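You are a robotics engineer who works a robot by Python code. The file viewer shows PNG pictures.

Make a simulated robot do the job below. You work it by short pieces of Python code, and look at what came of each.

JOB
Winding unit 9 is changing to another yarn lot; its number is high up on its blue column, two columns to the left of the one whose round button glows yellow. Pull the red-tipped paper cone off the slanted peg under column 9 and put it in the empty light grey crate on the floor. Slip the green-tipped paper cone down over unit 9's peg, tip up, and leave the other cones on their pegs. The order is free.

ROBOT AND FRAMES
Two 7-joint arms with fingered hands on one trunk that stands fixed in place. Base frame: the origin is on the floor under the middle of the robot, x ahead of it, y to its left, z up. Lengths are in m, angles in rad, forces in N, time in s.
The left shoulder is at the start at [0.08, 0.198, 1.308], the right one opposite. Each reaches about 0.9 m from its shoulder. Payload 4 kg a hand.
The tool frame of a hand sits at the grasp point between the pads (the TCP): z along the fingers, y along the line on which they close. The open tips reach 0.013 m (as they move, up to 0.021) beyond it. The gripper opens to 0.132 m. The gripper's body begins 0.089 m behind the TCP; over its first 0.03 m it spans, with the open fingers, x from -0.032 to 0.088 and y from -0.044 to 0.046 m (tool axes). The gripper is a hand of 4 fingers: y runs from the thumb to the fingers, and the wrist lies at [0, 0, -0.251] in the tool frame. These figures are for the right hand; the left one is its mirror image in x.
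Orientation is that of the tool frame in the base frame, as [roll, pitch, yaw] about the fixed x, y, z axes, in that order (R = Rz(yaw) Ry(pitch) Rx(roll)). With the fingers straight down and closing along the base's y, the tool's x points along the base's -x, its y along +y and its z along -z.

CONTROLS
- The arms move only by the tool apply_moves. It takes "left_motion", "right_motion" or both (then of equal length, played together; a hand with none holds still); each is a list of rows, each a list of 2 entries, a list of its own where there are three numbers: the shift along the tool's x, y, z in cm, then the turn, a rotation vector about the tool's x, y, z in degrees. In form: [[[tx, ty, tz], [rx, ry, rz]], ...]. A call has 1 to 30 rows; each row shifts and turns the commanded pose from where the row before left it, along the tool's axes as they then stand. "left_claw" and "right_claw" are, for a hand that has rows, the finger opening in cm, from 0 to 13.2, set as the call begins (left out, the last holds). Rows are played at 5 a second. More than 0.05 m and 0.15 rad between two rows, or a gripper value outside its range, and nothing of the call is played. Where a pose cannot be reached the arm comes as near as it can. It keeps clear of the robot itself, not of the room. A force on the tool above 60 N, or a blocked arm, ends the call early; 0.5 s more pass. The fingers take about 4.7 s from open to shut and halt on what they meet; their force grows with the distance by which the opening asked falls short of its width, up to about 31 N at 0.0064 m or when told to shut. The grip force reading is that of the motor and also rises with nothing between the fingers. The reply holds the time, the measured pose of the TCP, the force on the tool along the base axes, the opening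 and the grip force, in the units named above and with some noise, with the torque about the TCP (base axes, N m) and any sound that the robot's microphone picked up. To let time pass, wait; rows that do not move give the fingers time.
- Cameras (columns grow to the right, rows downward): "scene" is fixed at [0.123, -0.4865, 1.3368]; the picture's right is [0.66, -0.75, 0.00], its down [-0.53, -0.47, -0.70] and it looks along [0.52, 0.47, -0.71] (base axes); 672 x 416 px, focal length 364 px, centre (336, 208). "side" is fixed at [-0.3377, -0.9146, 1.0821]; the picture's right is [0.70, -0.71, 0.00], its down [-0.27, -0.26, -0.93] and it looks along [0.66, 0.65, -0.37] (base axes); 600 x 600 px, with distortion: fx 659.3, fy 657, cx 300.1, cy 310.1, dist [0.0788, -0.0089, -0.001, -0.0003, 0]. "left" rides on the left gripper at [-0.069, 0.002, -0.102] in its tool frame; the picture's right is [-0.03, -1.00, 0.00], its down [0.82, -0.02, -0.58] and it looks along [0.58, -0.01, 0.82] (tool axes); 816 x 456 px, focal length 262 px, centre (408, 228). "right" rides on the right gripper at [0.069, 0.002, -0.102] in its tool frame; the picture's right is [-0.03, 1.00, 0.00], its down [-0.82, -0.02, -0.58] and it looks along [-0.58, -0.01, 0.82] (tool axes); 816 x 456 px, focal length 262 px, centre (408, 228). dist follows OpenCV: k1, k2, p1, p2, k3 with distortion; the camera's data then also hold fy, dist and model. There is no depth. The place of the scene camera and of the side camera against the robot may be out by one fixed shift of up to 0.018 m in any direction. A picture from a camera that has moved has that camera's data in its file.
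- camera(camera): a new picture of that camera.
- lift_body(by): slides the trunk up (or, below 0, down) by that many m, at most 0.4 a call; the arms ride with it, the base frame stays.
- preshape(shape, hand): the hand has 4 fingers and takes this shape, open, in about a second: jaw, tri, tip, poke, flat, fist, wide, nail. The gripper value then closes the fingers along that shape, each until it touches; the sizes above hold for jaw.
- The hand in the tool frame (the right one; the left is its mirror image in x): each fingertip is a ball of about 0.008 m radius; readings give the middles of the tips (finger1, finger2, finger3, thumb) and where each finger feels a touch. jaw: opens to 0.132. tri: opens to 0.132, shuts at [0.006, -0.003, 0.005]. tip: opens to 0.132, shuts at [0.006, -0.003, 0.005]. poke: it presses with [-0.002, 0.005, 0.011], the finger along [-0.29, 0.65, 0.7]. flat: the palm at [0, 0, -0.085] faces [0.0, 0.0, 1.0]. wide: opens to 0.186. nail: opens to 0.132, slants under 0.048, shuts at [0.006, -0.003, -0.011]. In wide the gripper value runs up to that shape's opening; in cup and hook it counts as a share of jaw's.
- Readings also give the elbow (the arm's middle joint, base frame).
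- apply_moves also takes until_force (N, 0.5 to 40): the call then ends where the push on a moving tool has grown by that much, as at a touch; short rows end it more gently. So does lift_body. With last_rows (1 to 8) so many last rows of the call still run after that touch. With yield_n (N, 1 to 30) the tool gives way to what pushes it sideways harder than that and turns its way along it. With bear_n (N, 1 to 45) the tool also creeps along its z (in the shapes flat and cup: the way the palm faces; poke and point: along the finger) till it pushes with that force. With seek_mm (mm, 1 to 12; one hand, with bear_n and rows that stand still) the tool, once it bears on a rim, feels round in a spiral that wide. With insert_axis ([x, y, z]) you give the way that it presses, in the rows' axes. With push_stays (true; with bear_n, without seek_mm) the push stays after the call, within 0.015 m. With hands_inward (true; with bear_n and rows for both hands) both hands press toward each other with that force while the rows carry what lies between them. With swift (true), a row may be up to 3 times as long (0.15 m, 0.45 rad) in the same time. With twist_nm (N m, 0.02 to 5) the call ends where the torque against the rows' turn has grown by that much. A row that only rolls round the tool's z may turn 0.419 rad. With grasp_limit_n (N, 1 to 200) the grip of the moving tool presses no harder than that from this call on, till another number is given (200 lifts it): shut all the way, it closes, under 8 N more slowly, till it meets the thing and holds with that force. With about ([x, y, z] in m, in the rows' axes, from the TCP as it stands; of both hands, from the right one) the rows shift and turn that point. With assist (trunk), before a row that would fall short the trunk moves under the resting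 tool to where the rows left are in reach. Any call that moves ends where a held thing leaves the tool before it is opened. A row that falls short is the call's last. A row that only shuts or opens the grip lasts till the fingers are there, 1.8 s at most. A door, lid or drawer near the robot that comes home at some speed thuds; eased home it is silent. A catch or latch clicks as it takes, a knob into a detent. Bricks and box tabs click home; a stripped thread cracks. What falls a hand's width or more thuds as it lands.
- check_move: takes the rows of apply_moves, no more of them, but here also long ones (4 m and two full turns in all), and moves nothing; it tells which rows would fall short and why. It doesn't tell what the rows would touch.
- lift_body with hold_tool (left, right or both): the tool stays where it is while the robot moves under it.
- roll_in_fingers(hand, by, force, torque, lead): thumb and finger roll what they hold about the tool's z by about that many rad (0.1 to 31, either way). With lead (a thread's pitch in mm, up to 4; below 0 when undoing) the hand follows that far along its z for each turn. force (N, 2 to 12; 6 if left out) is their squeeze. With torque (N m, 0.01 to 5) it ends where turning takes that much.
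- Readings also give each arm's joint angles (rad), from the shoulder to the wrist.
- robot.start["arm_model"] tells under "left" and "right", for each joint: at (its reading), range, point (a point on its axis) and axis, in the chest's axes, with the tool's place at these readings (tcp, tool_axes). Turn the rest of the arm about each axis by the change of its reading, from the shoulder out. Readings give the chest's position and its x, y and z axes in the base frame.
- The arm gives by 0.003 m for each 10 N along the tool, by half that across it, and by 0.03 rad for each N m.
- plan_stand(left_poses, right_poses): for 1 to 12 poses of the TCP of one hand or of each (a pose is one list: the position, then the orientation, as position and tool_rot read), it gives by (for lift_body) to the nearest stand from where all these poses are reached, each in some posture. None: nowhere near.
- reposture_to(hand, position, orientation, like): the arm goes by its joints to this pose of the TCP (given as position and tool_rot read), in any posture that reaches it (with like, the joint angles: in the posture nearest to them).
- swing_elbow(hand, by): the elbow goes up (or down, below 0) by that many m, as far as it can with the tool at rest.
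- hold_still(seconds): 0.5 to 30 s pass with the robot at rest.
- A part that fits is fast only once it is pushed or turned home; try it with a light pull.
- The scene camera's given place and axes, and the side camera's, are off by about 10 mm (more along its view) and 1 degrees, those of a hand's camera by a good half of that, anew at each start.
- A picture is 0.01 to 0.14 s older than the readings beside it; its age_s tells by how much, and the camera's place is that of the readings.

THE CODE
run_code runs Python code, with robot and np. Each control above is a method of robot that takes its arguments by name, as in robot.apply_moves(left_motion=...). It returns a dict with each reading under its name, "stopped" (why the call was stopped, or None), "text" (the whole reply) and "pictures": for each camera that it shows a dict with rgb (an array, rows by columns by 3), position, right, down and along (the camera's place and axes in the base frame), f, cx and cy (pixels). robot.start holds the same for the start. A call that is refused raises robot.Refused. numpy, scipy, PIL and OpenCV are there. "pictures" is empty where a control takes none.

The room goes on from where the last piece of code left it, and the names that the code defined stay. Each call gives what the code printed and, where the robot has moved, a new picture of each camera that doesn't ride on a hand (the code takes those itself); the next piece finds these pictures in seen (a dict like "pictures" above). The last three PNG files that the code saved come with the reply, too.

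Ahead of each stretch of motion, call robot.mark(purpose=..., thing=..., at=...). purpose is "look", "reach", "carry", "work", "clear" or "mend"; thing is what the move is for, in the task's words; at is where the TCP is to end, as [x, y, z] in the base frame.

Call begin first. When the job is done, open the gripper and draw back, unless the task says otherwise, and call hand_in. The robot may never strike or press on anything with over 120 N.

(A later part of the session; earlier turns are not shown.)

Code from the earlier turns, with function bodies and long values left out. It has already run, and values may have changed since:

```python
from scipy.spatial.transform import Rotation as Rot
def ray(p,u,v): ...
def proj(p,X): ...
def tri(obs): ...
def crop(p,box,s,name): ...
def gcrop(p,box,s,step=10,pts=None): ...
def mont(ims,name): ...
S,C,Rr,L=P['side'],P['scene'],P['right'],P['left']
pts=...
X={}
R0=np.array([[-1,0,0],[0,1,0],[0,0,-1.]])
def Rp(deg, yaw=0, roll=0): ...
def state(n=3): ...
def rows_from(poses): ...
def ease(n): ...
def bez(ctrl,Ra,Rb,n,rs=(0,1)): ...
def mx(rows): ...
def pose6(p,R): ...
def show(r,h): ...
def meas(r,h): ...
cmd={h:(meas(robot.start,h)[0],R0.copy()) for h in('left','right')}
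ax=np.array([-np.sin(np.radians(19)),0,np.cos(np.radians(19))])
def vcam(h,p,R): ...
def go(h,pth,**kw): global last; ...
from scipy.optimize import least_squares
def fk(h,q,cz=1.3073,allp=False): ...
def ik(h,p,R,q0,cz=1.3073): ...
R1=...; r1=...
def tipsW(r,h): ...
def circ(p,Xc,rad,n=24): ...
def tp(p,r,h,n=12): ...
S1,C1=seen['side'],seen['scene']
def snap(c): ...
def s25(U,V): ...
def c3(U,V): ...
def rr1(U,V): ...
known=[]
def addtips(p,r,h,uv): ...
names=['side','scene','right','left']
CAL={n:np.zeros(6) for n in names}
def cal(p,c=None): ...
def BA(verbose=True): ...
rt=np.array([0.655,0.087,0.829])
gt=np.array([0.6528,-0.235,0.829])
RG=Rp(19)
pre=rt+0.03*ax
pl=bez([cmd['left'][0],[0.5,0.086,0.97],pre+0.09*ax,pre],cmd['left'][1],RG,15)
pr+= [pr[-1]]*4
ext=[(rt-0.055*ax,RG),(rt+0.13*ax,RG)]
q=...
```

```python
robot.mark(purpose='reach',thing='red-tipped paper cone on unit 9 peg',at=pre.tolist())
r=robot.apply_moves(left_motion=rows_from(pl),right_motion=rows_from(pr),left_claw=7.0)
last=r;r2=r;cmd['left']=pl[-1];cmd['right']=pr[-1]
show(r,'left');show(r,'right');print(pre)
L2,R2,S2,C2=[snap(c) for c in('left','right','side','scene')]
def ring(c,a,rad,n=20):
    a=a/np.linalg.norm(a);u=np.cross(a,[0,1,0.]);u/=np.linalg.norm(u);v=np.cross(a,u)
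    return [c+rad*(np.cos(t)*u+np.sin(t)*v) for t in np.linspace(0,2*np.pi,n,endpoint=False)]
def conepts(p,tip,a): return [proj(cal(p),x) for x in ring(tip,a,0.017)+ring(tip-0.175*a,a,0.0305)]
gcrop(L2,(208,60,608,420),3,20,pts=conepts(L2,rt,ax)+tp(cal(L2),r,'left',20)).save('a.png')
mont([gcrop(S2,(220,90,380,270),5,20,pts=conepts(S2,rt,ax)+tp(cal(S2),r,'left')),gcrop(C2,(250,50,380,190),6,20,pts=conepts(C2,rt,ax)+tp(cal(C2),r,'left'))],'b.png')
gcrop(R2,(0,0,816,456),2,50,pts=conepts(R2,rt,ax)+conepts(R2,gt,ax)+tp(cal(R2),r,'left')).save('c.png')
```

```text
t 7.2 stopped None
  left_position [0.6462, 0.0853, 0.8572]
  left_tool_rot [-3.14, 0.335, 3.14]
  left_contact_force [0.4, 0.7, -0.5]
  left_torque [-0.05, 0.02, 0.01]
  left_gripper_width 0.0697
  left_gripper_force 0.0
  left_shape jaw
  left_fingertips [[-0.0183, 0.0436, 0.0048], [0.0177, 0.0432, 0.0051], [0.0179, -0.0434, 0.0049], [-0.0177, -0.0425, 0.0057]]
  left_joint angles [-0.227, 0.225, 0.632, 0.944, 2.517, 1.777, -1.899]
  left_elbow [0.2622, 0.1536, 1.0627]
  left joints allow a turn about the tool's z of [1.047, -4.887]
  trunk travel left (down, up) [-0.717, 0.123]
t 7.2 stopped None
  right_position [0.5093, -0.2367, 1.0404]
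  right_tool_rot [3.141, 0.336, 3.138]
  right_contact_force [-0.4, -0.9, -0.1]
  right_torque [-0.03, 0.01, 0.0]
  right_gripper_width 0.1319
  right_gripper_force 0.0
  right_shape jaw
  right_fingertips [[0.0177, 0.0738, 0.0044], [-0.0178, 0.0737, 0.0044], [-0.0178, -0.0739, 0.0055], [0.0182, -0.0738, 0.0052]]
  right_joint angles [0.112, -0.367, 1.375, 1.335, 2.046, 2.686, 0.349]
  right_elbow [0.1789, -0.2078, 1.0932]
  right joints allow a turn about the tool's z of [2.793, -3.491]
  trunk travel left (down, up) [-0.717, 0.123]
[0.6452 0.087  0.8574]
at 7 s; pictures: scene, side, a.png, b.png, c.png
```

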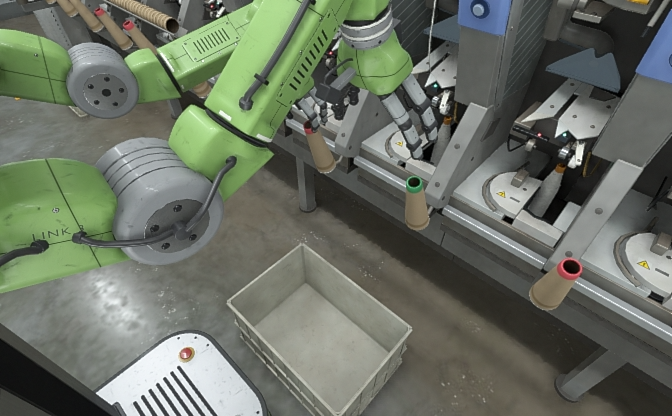

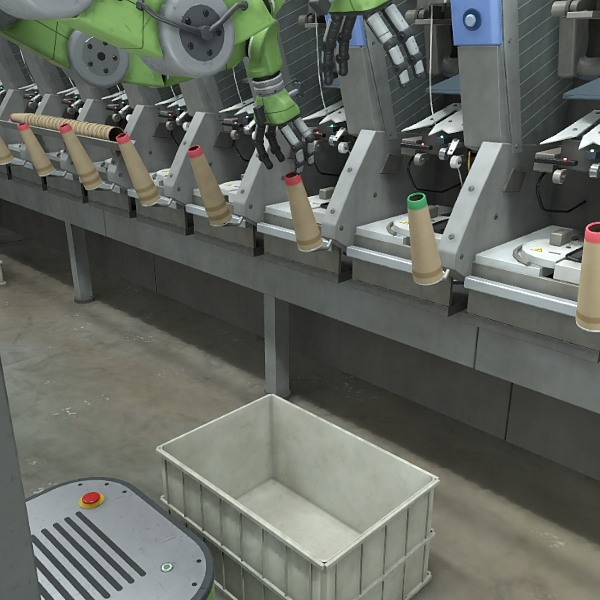

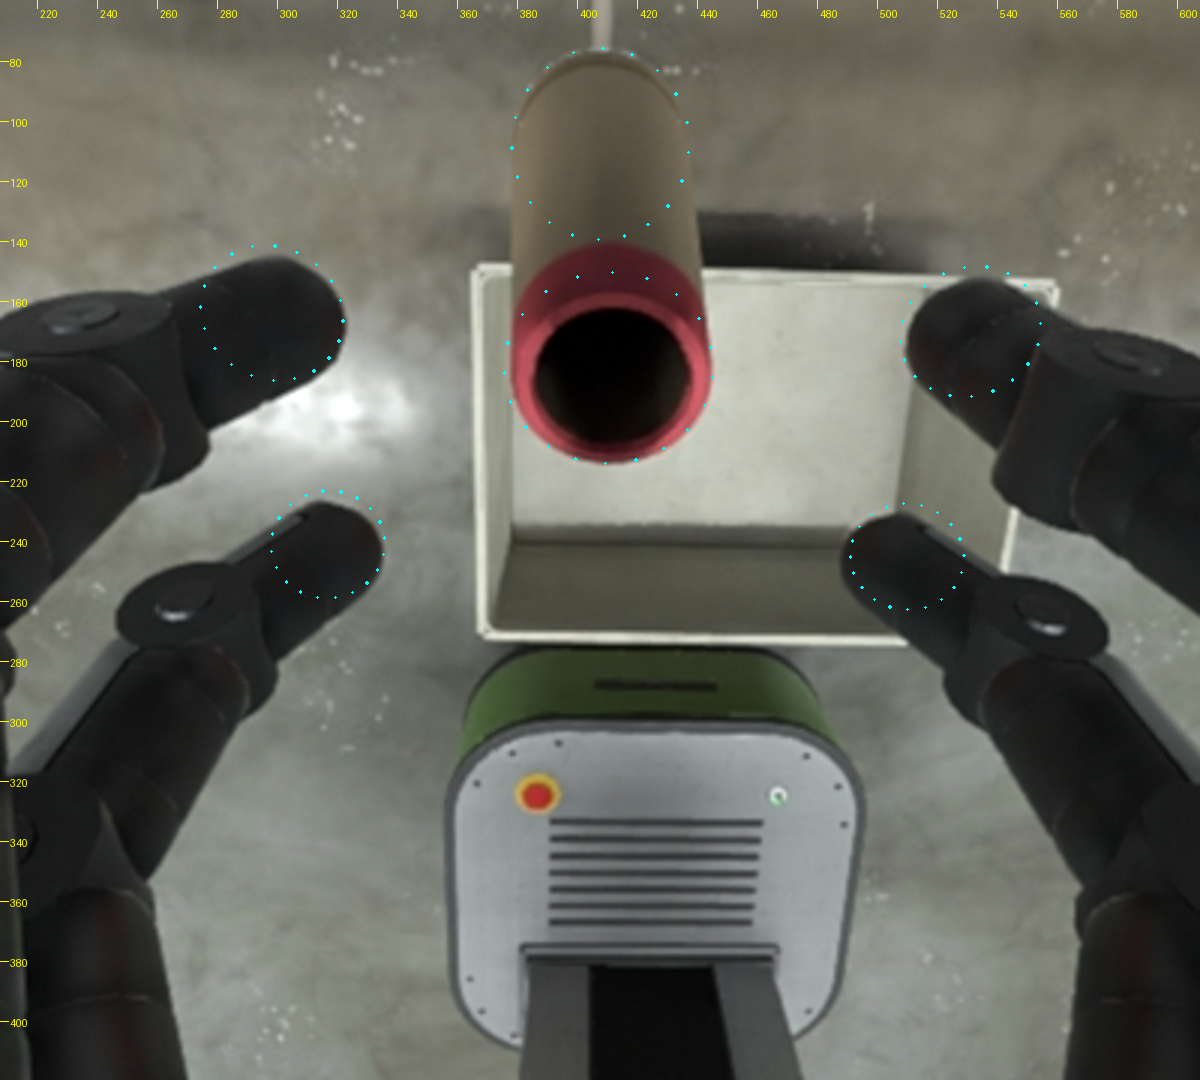

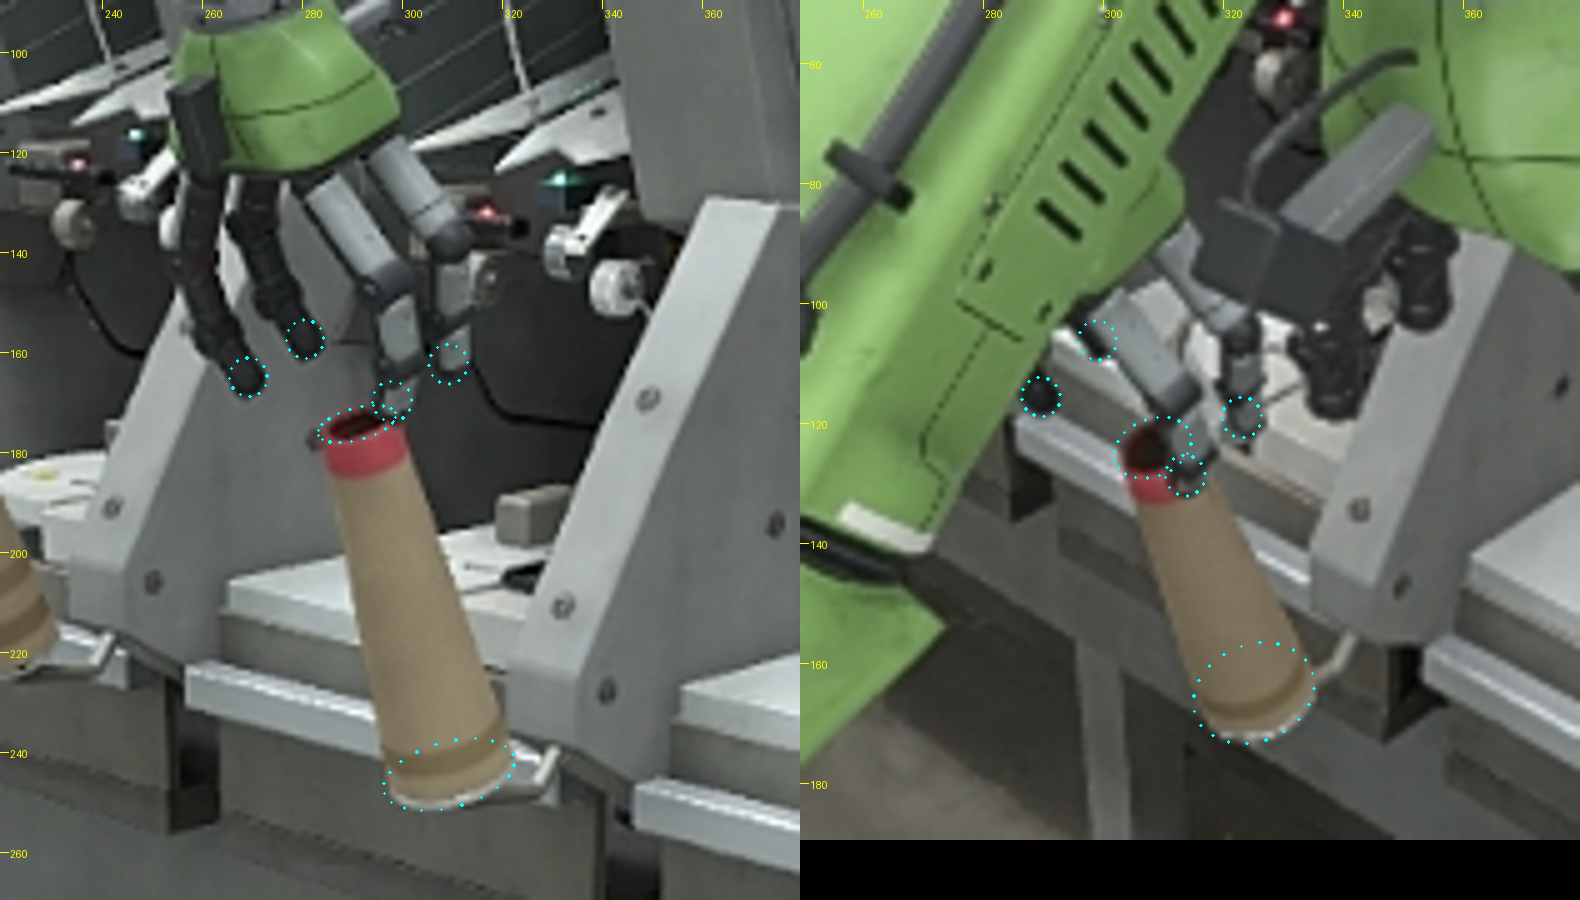

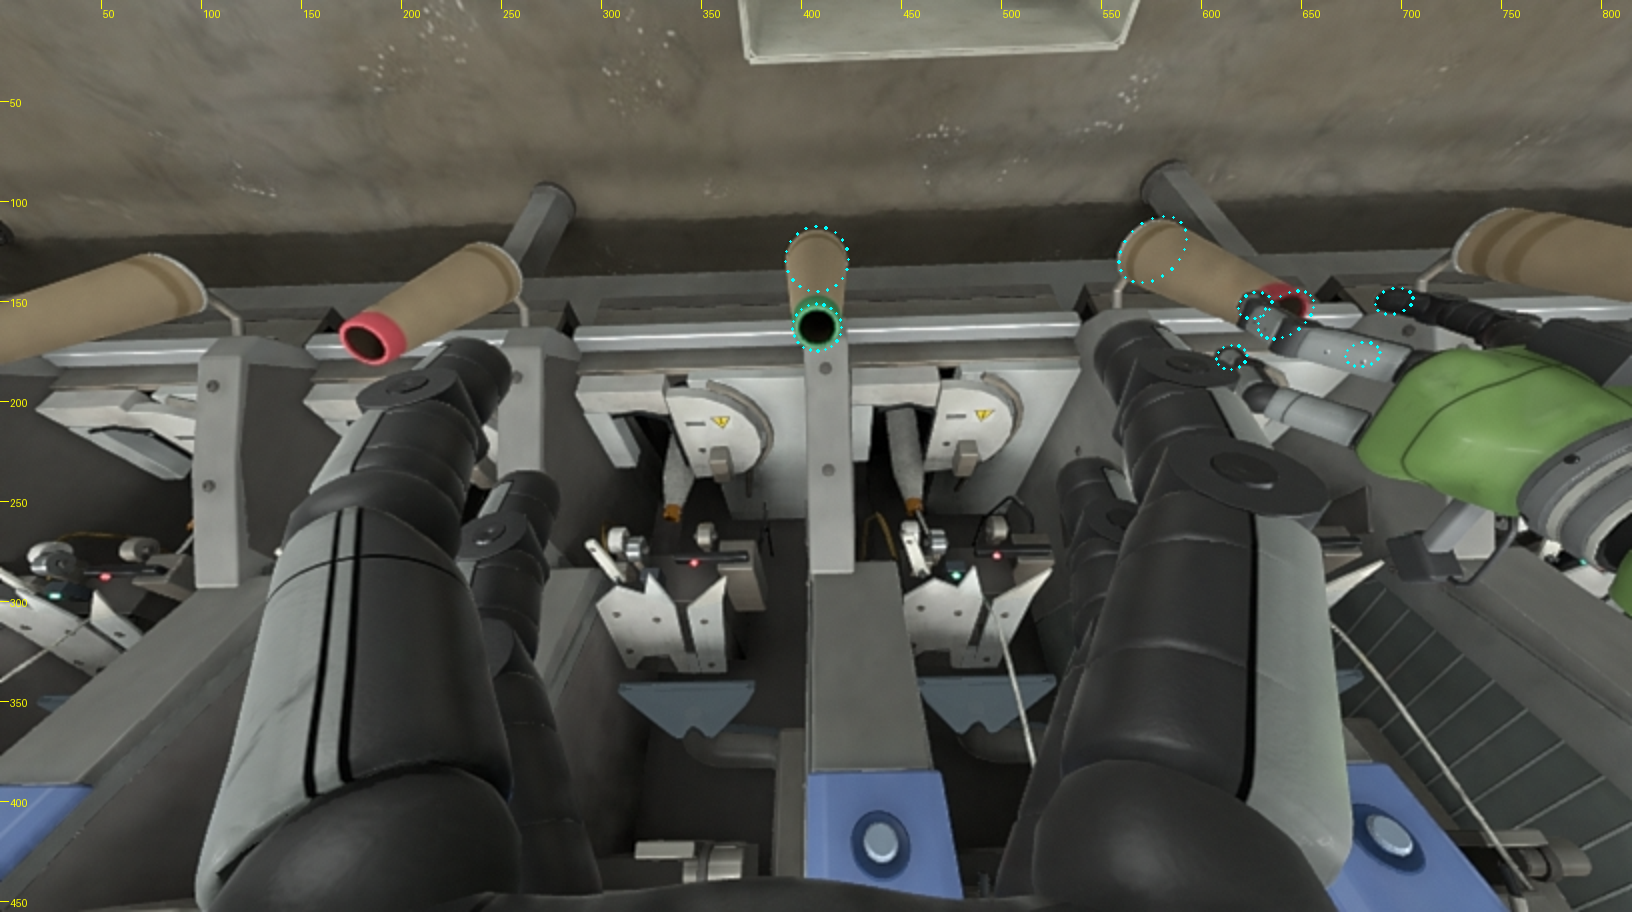

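```python
def line(h,p,n,R=None): return bez([cmd[h][0],p],cmd[h][1],cmd[h][1] if R is None else R,n)
def still(h,n): return [cmd[h]]*(n+1)
cmd['left']=(cmd['left'][0]+[0.0005,-0.001,0],RG)
g=rt-0.055*ax
robot.mark(purpose='reach',thing='red-tipped paper cone on unit 9 peg',at=g.tolist())
r=go('left',line('left',g,7),left_claw=5.4)
if r['stopped'] is None:
    r=go('left',still('left',1),left_claw=0,grasp_limit_n=12)
print(r['text'])
L3,R3,S3,C3=[snap(c) for c in('left','right','side','scene')];r3=r
gcrop(L3,(208,60,608,456),3,20,pts=conepts(L3,rt,ax)+tp(cal(L3),r,'left',20)).save('a.png')
mont([gcrop(S3,(220,110,380,270),5,20,pts=conepts(S3,rt,ax)),gcrop(R3,(540,80,760,260),4,20,pts=conepts(R3,rt,ax))],'b.png')
```

```text
rows (np.float64(1.597944592252735), np.float64(0.0), 7)
t 9.1 stopped None
  left_position [0.6716, 0.0887, 0.7772]
  left_tool_rot [-3.14, 0.335, 3.141]
  left_contact_force [0.3, -0.2, -0.3]
  left_torque [-0.02, 0.0, -0.01]
  left_gripper_width 0.0543
  left_gripper_force 0.1
  left_shape jaw
  left_fingertips [[-0.018, 0.0351, 0.0047], [0.0181, 0.0353, 0.005], [0.0181, -0.0347, 0.0051], [-0.018, -0.0354, 0.0049]]
  left_joint angles [-0.211, 0.431, 0.363, 0.738, 2.662, 1.426, -1.752]
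  left_elbow [0.2887, 0.1493, 1.0638]
  left joints allow a turn about the tool's z of [1.222, -4.712]
  trunk travel left (down, up) [-0.717, 0.123]
  err [-0.0013  0.0017  0.0002] [ 0.1024 -0.1941  0.0322]
rows (np.float64(0.0), np.float64(0.0), 1)
t 11.2 stopped None
  left_position [0.6718, 0.0885, 0.7773]
  left_tool_rot [-3.14, 0.335, 3.14]
  left_contact_force [-0.1, -0.8, 0.0]
  left_mean force [0.07, -0.21, 0.17]
  left_torque [-0.01, -0.01, -0.04]
  left_gripper_width 0.0231
  left_gripper_force 9.7
  left_shape jaw
  left_fingertips [[-0.018, 0.0192, 0.0056], [0.0185, 0.0213, 0.0053], [0.0189, -0.02, 0.0053], [-0.0194, -0.017, 0.0051]]
  left_touch [[-0.0143, 0.0148, 0.0043], [0.014, 0.0168, 0.0054], [0.0147, -0.0146, 0.0053], [-0.0142, -0.0138, 0.0062]]
  left_joint angles [-0.211, 0.431, 0.363, 0.74, 2.662, 1.426, -1.752]
  left_elbow [0.2887, 0.1493, 1.0638]
  left joints allow a turn about the tool's z of [1.222, -4.712]
  trunk travel left (down, up) [-0.717, 0.123]
  err [-0.0011  0.0015  0.0003] [ 0.1211 -0.194   0.0864]
time: 11.2
left_position: [0.6718, 0.0885, 0.7773]
left_tool_rot: [-3.14, 0.335, 3.14]
left_contact_force: [-0.1, -0.8, 0.0]
left_mean force: [0.07, -0.21, 0.17]
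left_torque: [-0.01, -0.01, -0.04]
left_gripper_width: 0.0231
left_gripper_force: 9.7
left_shape: jaw
left_fingertips: [[-0.018, 0.0192, 0.0056], [0.0185, 0.0213, 0.0053], [0.0189, -0.02, 0.0053], [-0.0194, -0.017, 0.0051]]
left_touch: [[-0.0143, 0.0148, 0.0043], [0.014, 0.0168, 0.0054], [0.0147, -0.0146, 0.0053], [-0.0142, -0.0138, 0.0062]]
left_joint angles: [-0.211, 0.431, 0.363, 0.74, 2.662, 1.426, -1.752]
left_elbow: [0.2887, 0.1493, 1.0638]
right_position: [0.5088, -0.2374, 1.0413]
right_tool_rot: [3.141, 0.336, 3.138]
right_contact_force: [0.3, -0.4, -0.9]
right_mean force: [-0.05, -0.01, 0.09]
right_torque: [-0.02, 0.0, -0.02]
right_gripper_width: 0.1319
right_gripper_force: 0.0
right_shape: jaw
right_fingertips: [[0.0177, 0.0738, 0.0044], [-0.0178, 0.0737, 0.0044], [-0.0178, -0.0739, 0.0055], [0.0182, -0.0738, 0.0052]]
right_joint angles: [0.112, -0.365, 1.377, 1.332, 2.044, 2.688, 0.349]
right_elbow: [0.1806, -0.2092, 1.0936]
left joints allow a turn about the tool's z of: [1.222, -4.712]
trunk travel left (down, up): [-0.717, 0.123]
chest position: [0.0036, -0.0002, 1.3079]
chest axes: [[1.0, 0.0, -0.0025], [0.0, 1.0, 0.0005], [0.0025, -0.0005, 1.0]]
at 11 s; pictures: scene, side, a.png, b.png
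```

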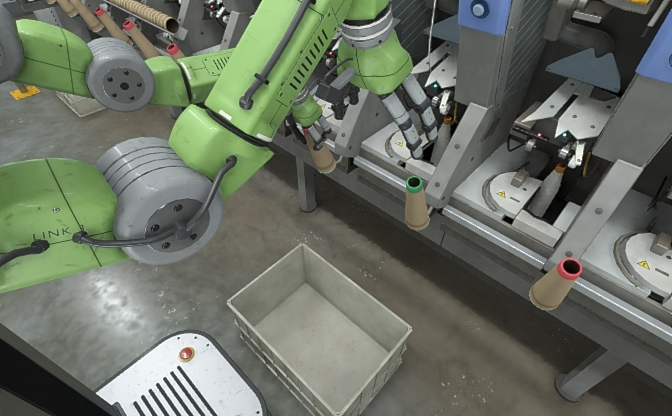

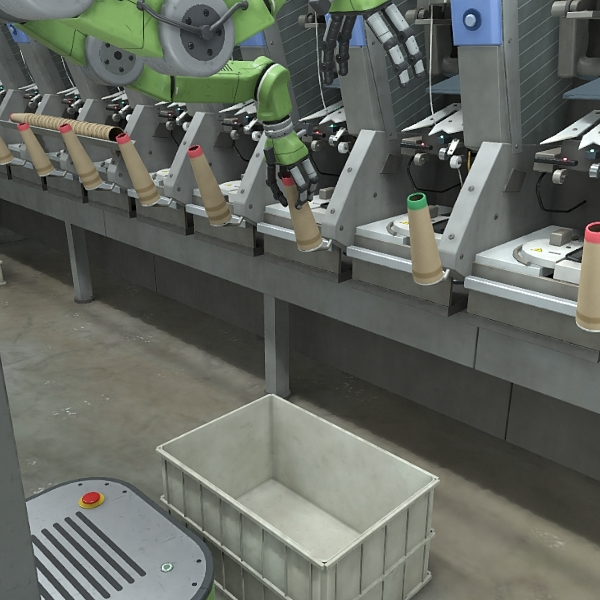

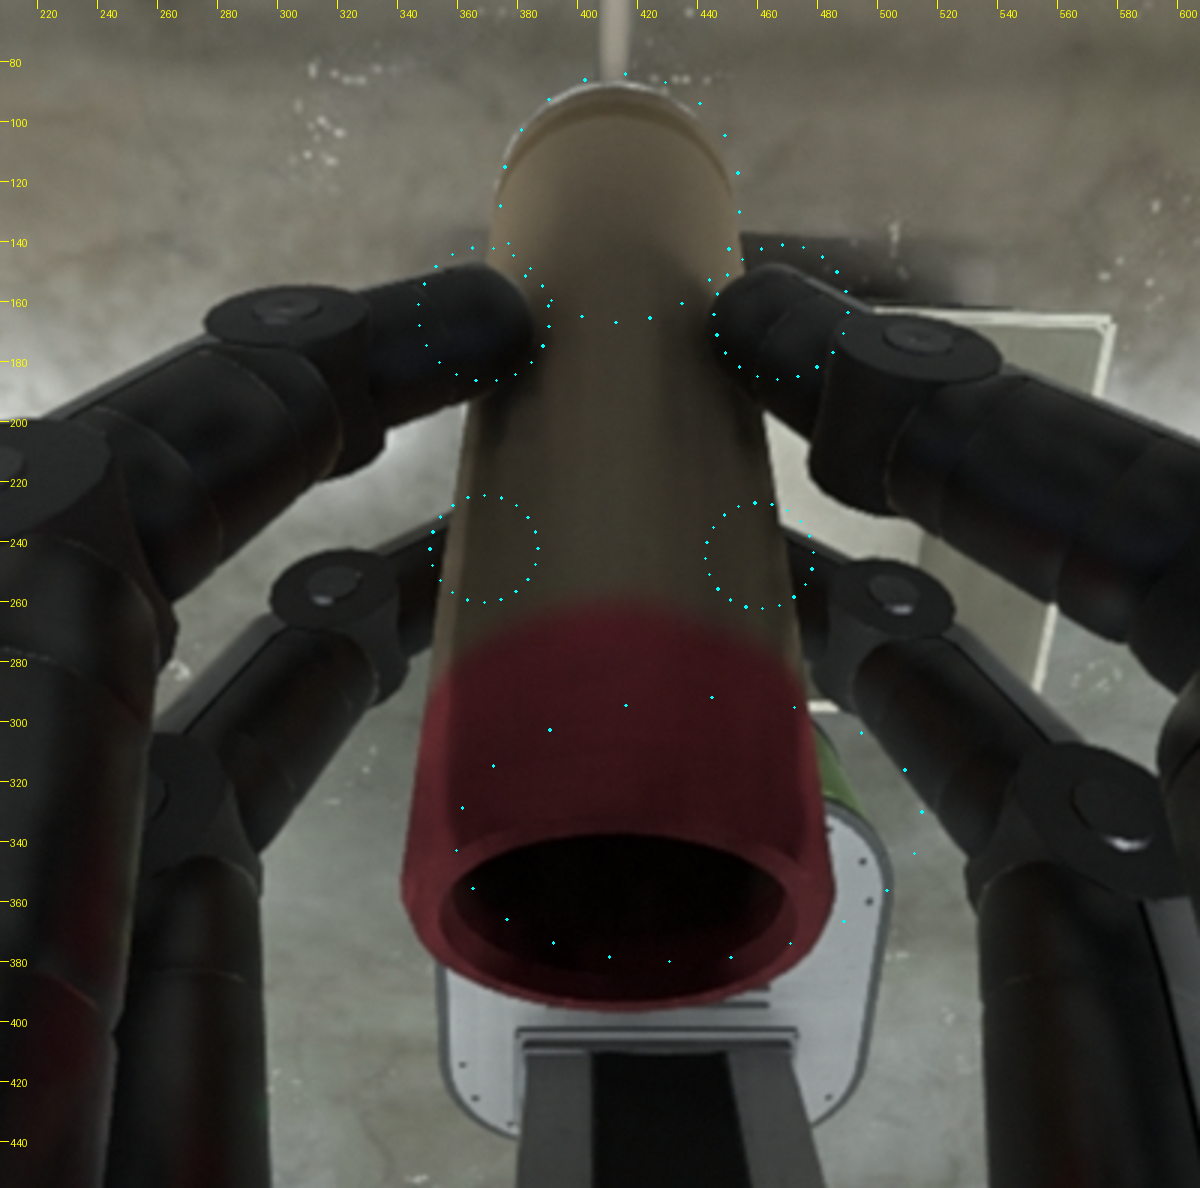

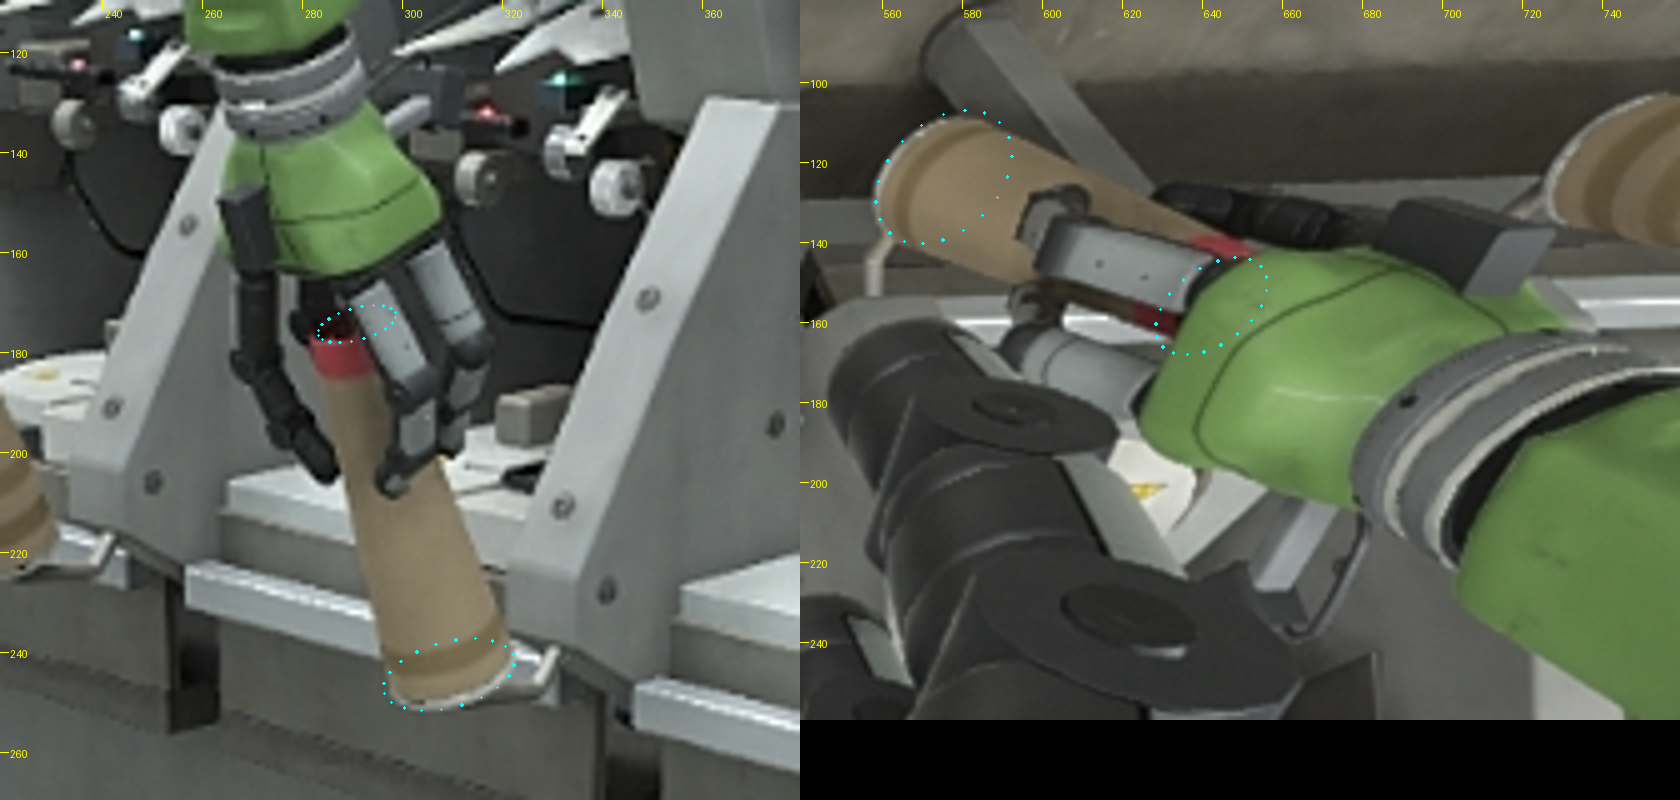

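```python
tgt=cmd['left'][0]+0.165*ax
robot.mark(purpose='work',thing='red-tipped paper cone, pulled off the peg',at=tgt.tolist())
r=go('left',line('left',tgt,14))
L4,R4,S4,C4=[snap(c) for c in('left','right','side','scene')];r4=r
gcrop(L4,(208,0,608,456),2,20).save('a.png')
mont([gcrop(S4,(230,80,370,270),5,20,pts=conepts(S4,rt,ax)),gcrop(R4,(540,80,816,260),4,20,pts=conepts(R4,rt,ax))],'b.png')
```

```text
rows (np.float64(1.55379008746356), np.float64(0.0), 14)
t 14.5 stopped None
  left_position [0.6185, 0.0869, 0.9325]
  left_tool_rot [-3.14, 0.337, 3.14]
  left_contact_force [-0.6, -0.1, -0.4]
  left_torque [-0.01, 0.0, 0.01]
  left_gripper_width 0.0223
  left_gripper_force 12.1
  left_shape jaw
  left_fingertips [[-0.018, 0.0192, 0.0056], [0.0183, 0.0196, 0.0047], [0.0178, -0.0192, 0.005], [-0.0194, -0.017, 0.0051]]
  left_touch [[-0.0137, 0.0152, 0.0048], [0.0148, 0.0167, 0.0044], [0.015, -0.0152, 0.0051], [-0.0154, -0.0142, 0.0065]]
  left_joint angles [-0.237, 0.099, 0.86, 1.052, 2.361, 2.077, -2.058]
  left_elbow [0.2496, 0.158, 1.0749]
  left joints allow a turn about the tool's z of [1.047, -5.236]
  trunk travel left (down, up) [-0.717, 0.123]
  err [-0.0007 -0.0001 -0.0005] [ 0.1212 -0.3086  0.0864]
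at 14 s; pictures: scene, side, a.png, b.png
```

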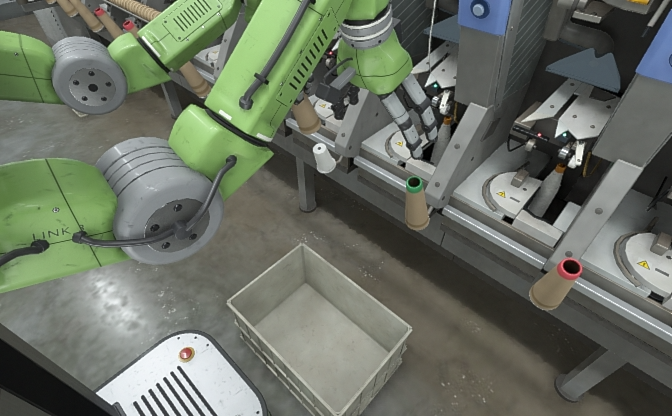

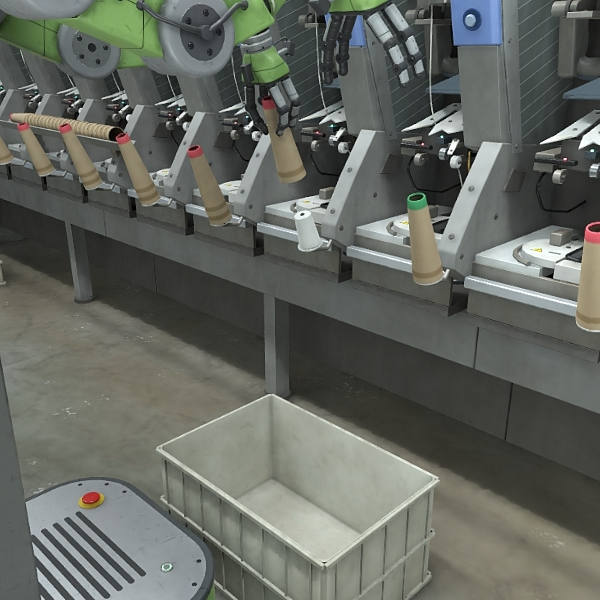

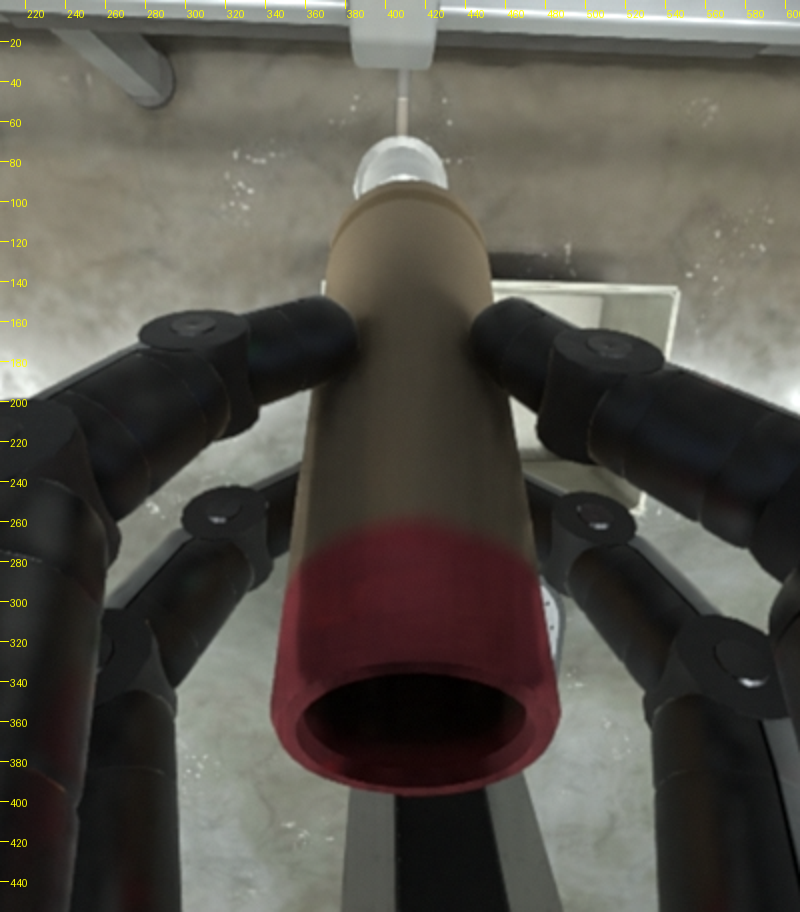

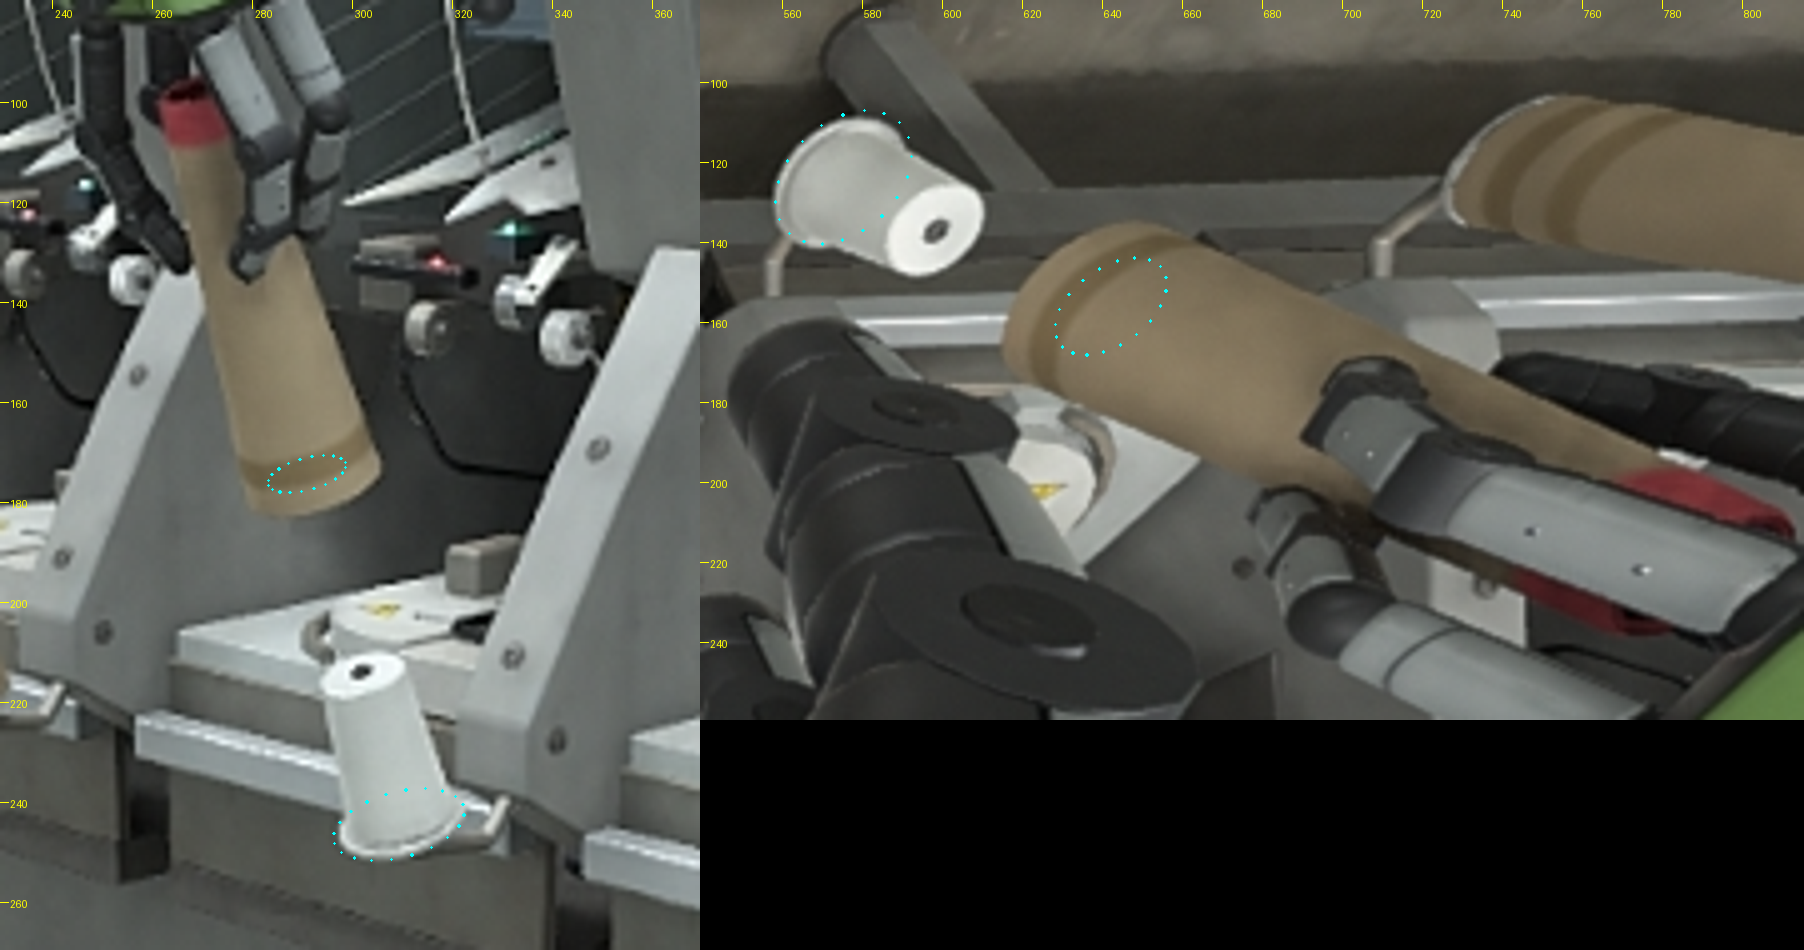

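```python
pts['peg']=[(S4,301.7,213.8),(R4,598.4,137)]
print(tri([(cal(p),u,v) for p,u,v in pts['peg']]))
over=np.array([0.48,0.03,0.72])
pth=bez([cmd['left'][0],[0.5,0.05,0.93],over],cmd['left'][1],R0,12)
ck=robot.check_move(left_motion=rows_from(pth+[(over-[0,0,0.06],R0)]))['text'];print(ck)
q=np.array(last['left_joint angles'])
for p,R in pth[::3]+[(over-[0,0,0.06],R0)]:
    q,e=ik('left',p,R,q);print(q,round(e,4),fk('left',q,allp=True)[2][3])
if ck.startswith('every'):
    robot.mark(purpose='carry',thing='red-tipped paper cone to the crate',at=[0.48,0.03,0.128])
    r=go('left',pth)
    L5,R5,S5,C5=[snap(c) for c in('left','right','side','scene')];r5=r
    gcrop(L5,(0,0,816,456),2,50).save('a.png')
    mont([gcrop(S5,(280,200,340,260),10),gcrop(C5,(300,130,350,180),12),gcrop(R5,(550,100,620,160),10)],'b.png')
```

```text
(array([0.6869, 0.0853, 0.7387]), [0.0006683093563801121, 0.0006683093563803351])
every row is in reach
left fingertips at the last pose, as now bent (base frame): [[0.497, 0.049, 0.655], [0.461, 0.05, 0.655], [0.461, 0.011, 0.655], [0.498, 0.013, 0.655]]
[-0.2378  0.1117  0.8532  1.0404  2.3618  2.0745 -2.0569] 0.0 [0.2537 0.1558 1.0747]
[-0.2921 -0.0314  0.9357  1.1106  2.2933  2.19   -2.0737] 0.0 [0.224  0.1546 1.0642]
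[-0.3633 -0.1379  0.878   1.1563  2.3265  2.1656 -1.978 ] 0.0 [0.1905 0.156  1.0415]
[-0.3931 -0.074   0.6991  1.0602  2.4596  1.9931 -1.838 ] 0.0 [0.1877 0.1535 1.0249]
[-0.398   0.0337  0.5561  0.9385  2.5548  1.8522 -1.76  ] 0.0 [0.2003 0.1475 1.0202]
[-0.398   0.1586  0.3783  0.804   2.6657  1.6013 -1.6491] 0.0 [0.2135 0.142  1.0158]
rows (np.float64(3.1392308885861198), np.float64(2.08362268518519), 12)
t 17.4 stopped None
  left_position [0.4785, 0.0318, 0.7184]
  left_tool_rot [3.14, -0.003, -3.139]
  left_contact_force [-0.7, -0.2, -1.3]
  left_torque [0.01, -0.02, 0.01]
  left_gripper_width 0.0232
  left_gripper_force 12.3
  left_shape jaw
  left_fingertips [[-0.018, 0.0192, 0.0056], [0.0172, 0.0204, 0.0037], [0.0178, -0.0192, 0.005], [-0.0194, -0.017, 0.0051]]
  left_touch [[-0.0151, 0.0147, 0.0038], [0.0154, 0.0159, 0.0047], [0.0146, -0.0152, 0.0052], [-0.0148, -0.0144, 0.0057]]
  left_joint angles [-0.396, 0.026, 0.552, 0.956, 2.55, 1.859, -1.763]
  left_elbow [0.1951, 0.1475, 1.0192]
  left joints allow a turn about the tool's z of [1.222, -4.712]
  trunk travel left (down, up) [-0.717, 0.123]
  err [-0.0015  0.0018 -0.0016] [-0.091   0.172  -0.1484]
at 17 s; pictures: scene, side, a.png, b.png
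```

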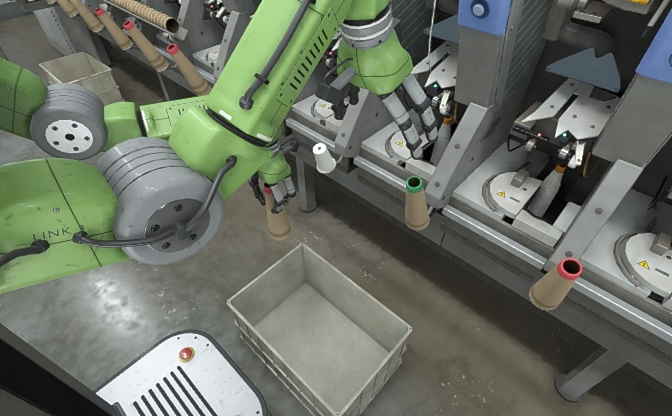

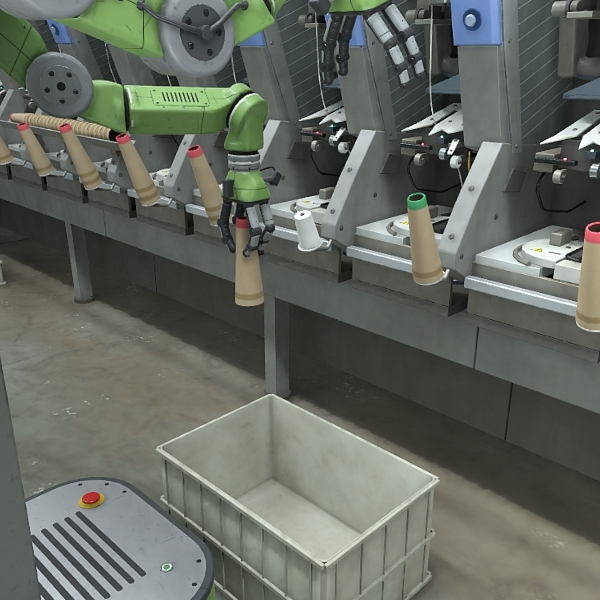

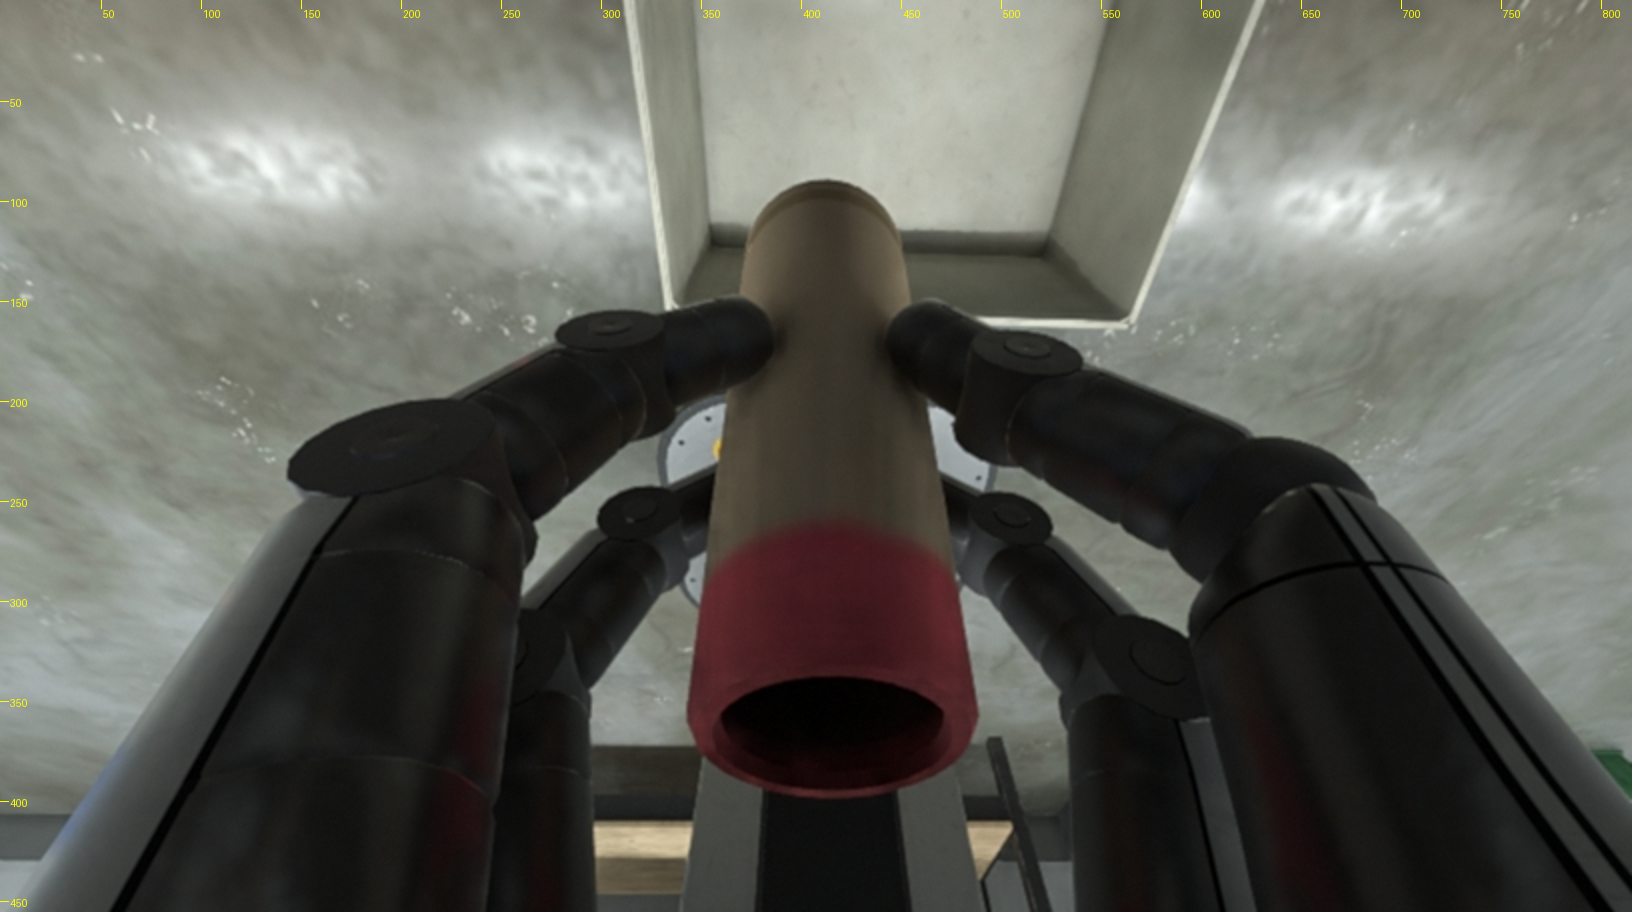

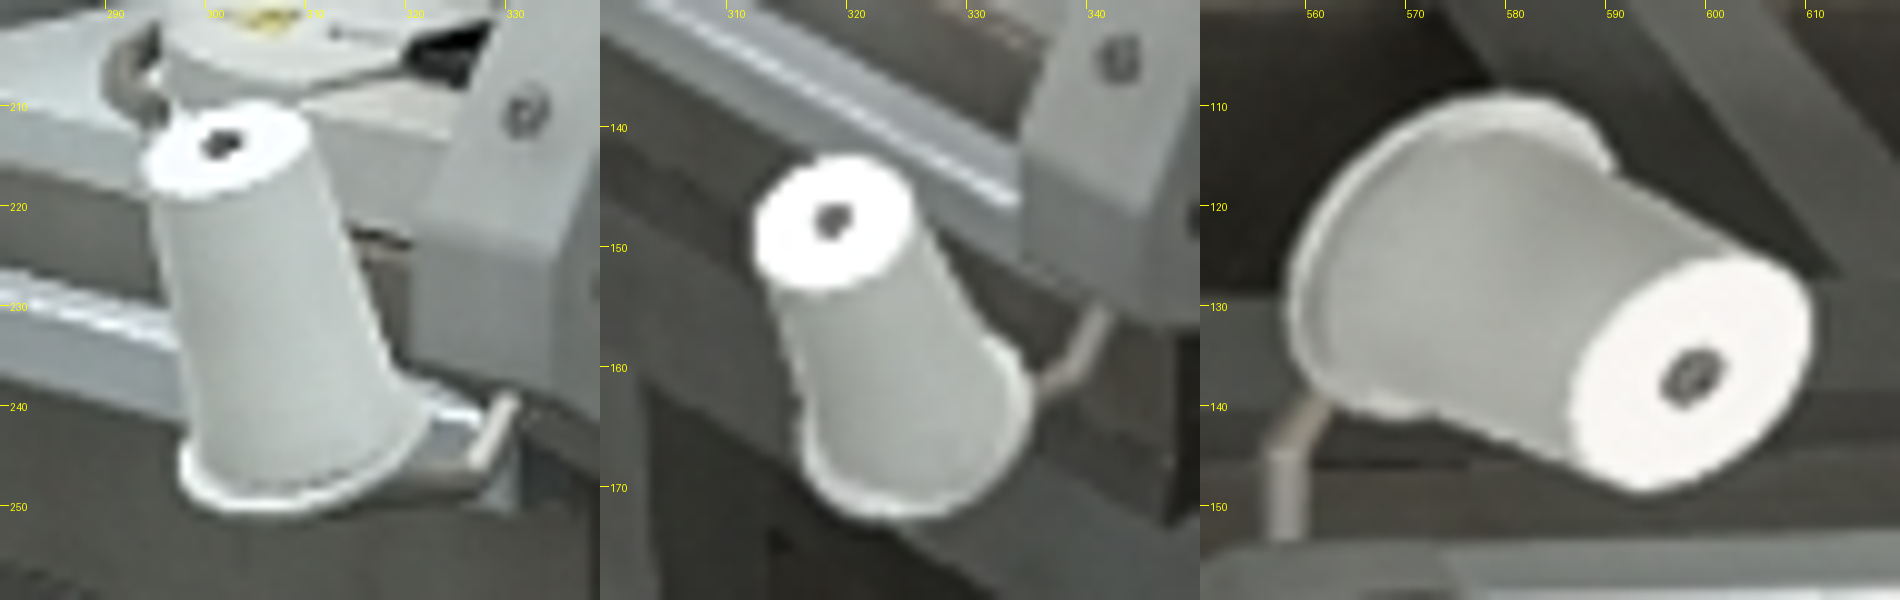

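```python
def lift(by,**kw):
    global last
    r=robot.lift_body(by=by,**kw);last=r
    print('t',r['time'],r['stopped'],r['left_position'],r['right_position'],r['left_contact_force'],r['right_contact_force'],r['trunk travel left (down, up)'])
    for h in('left','right'):
        if kw.get('hold_tool') not in(h,'both'): cmd[h]=(cmd[h][0]+[0,0,by],cmd[h][1])
    return r
robot.mark(purpose='carry',thing='red-tipped paper cone into the crate',at=[0.48,0.03,0.128])
r=lift(-0.4)
if r['stopped'] is None: r=lift(-0.16)
L6=snap('left');gcrop(L6,(0,0,816,456),2,50).save('a.png')
R6=snap('right');gcrop(R6,(0,0,816,456),1,50).save('b.png')
show(r,'left')
```

```text
t 22.8 None [0.4785, 0.0317, 0.3209] [0.5087, -0.2356, 0.6411] [0.1, 0.3, -0.8] [0.4, 0.3, 1.3] [-0.317, 0.523]
t 25.4 None [0.477, 0.0323, 0.16] [0.5073, -0.2372, 0.4817] [0.2, -0.1, -0.5] [-0.6, 0.4, -0.1] [-0.157, 0.683]
t 25.4 stopped None
  left_position [0.477, 0.0323, 0.16]
  left_tool_rot [3.14, -0.001, -3.139]
  left_contact_force [0.2, -0.1, -0.5]
  left_torque [-0.01, 0.02, -0.01]
  left_gripper_width 0.0234
  left_gripper_force 12.1
  left_shape jaw
  left_fingertips [[-0.018, 0.0174, 0.0038], [0.0188, 0.0201, 0.0034], [0.0178, -0.0192, 0.005], [-0.0194, -0.017, 0.0051]]
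  left_touch [[-0.0144, 0.0153, 0.0044], [0.0154, 0.0171, 0.0052], [0.0159, -0.0146, 0.0051], [-0.015, -0.0137, 0.0046]]
  left_joint angles [-0.396, 0.04, 0.517, 0.976, 2.55, 1.857, -1.763]
  left_elbow [0.1964, 0.1472, 0.4572]
  trunk travel left (down, up) [-0.157, 0.683]
at 25 s; pictures: scene, side, a.png, b.png
```

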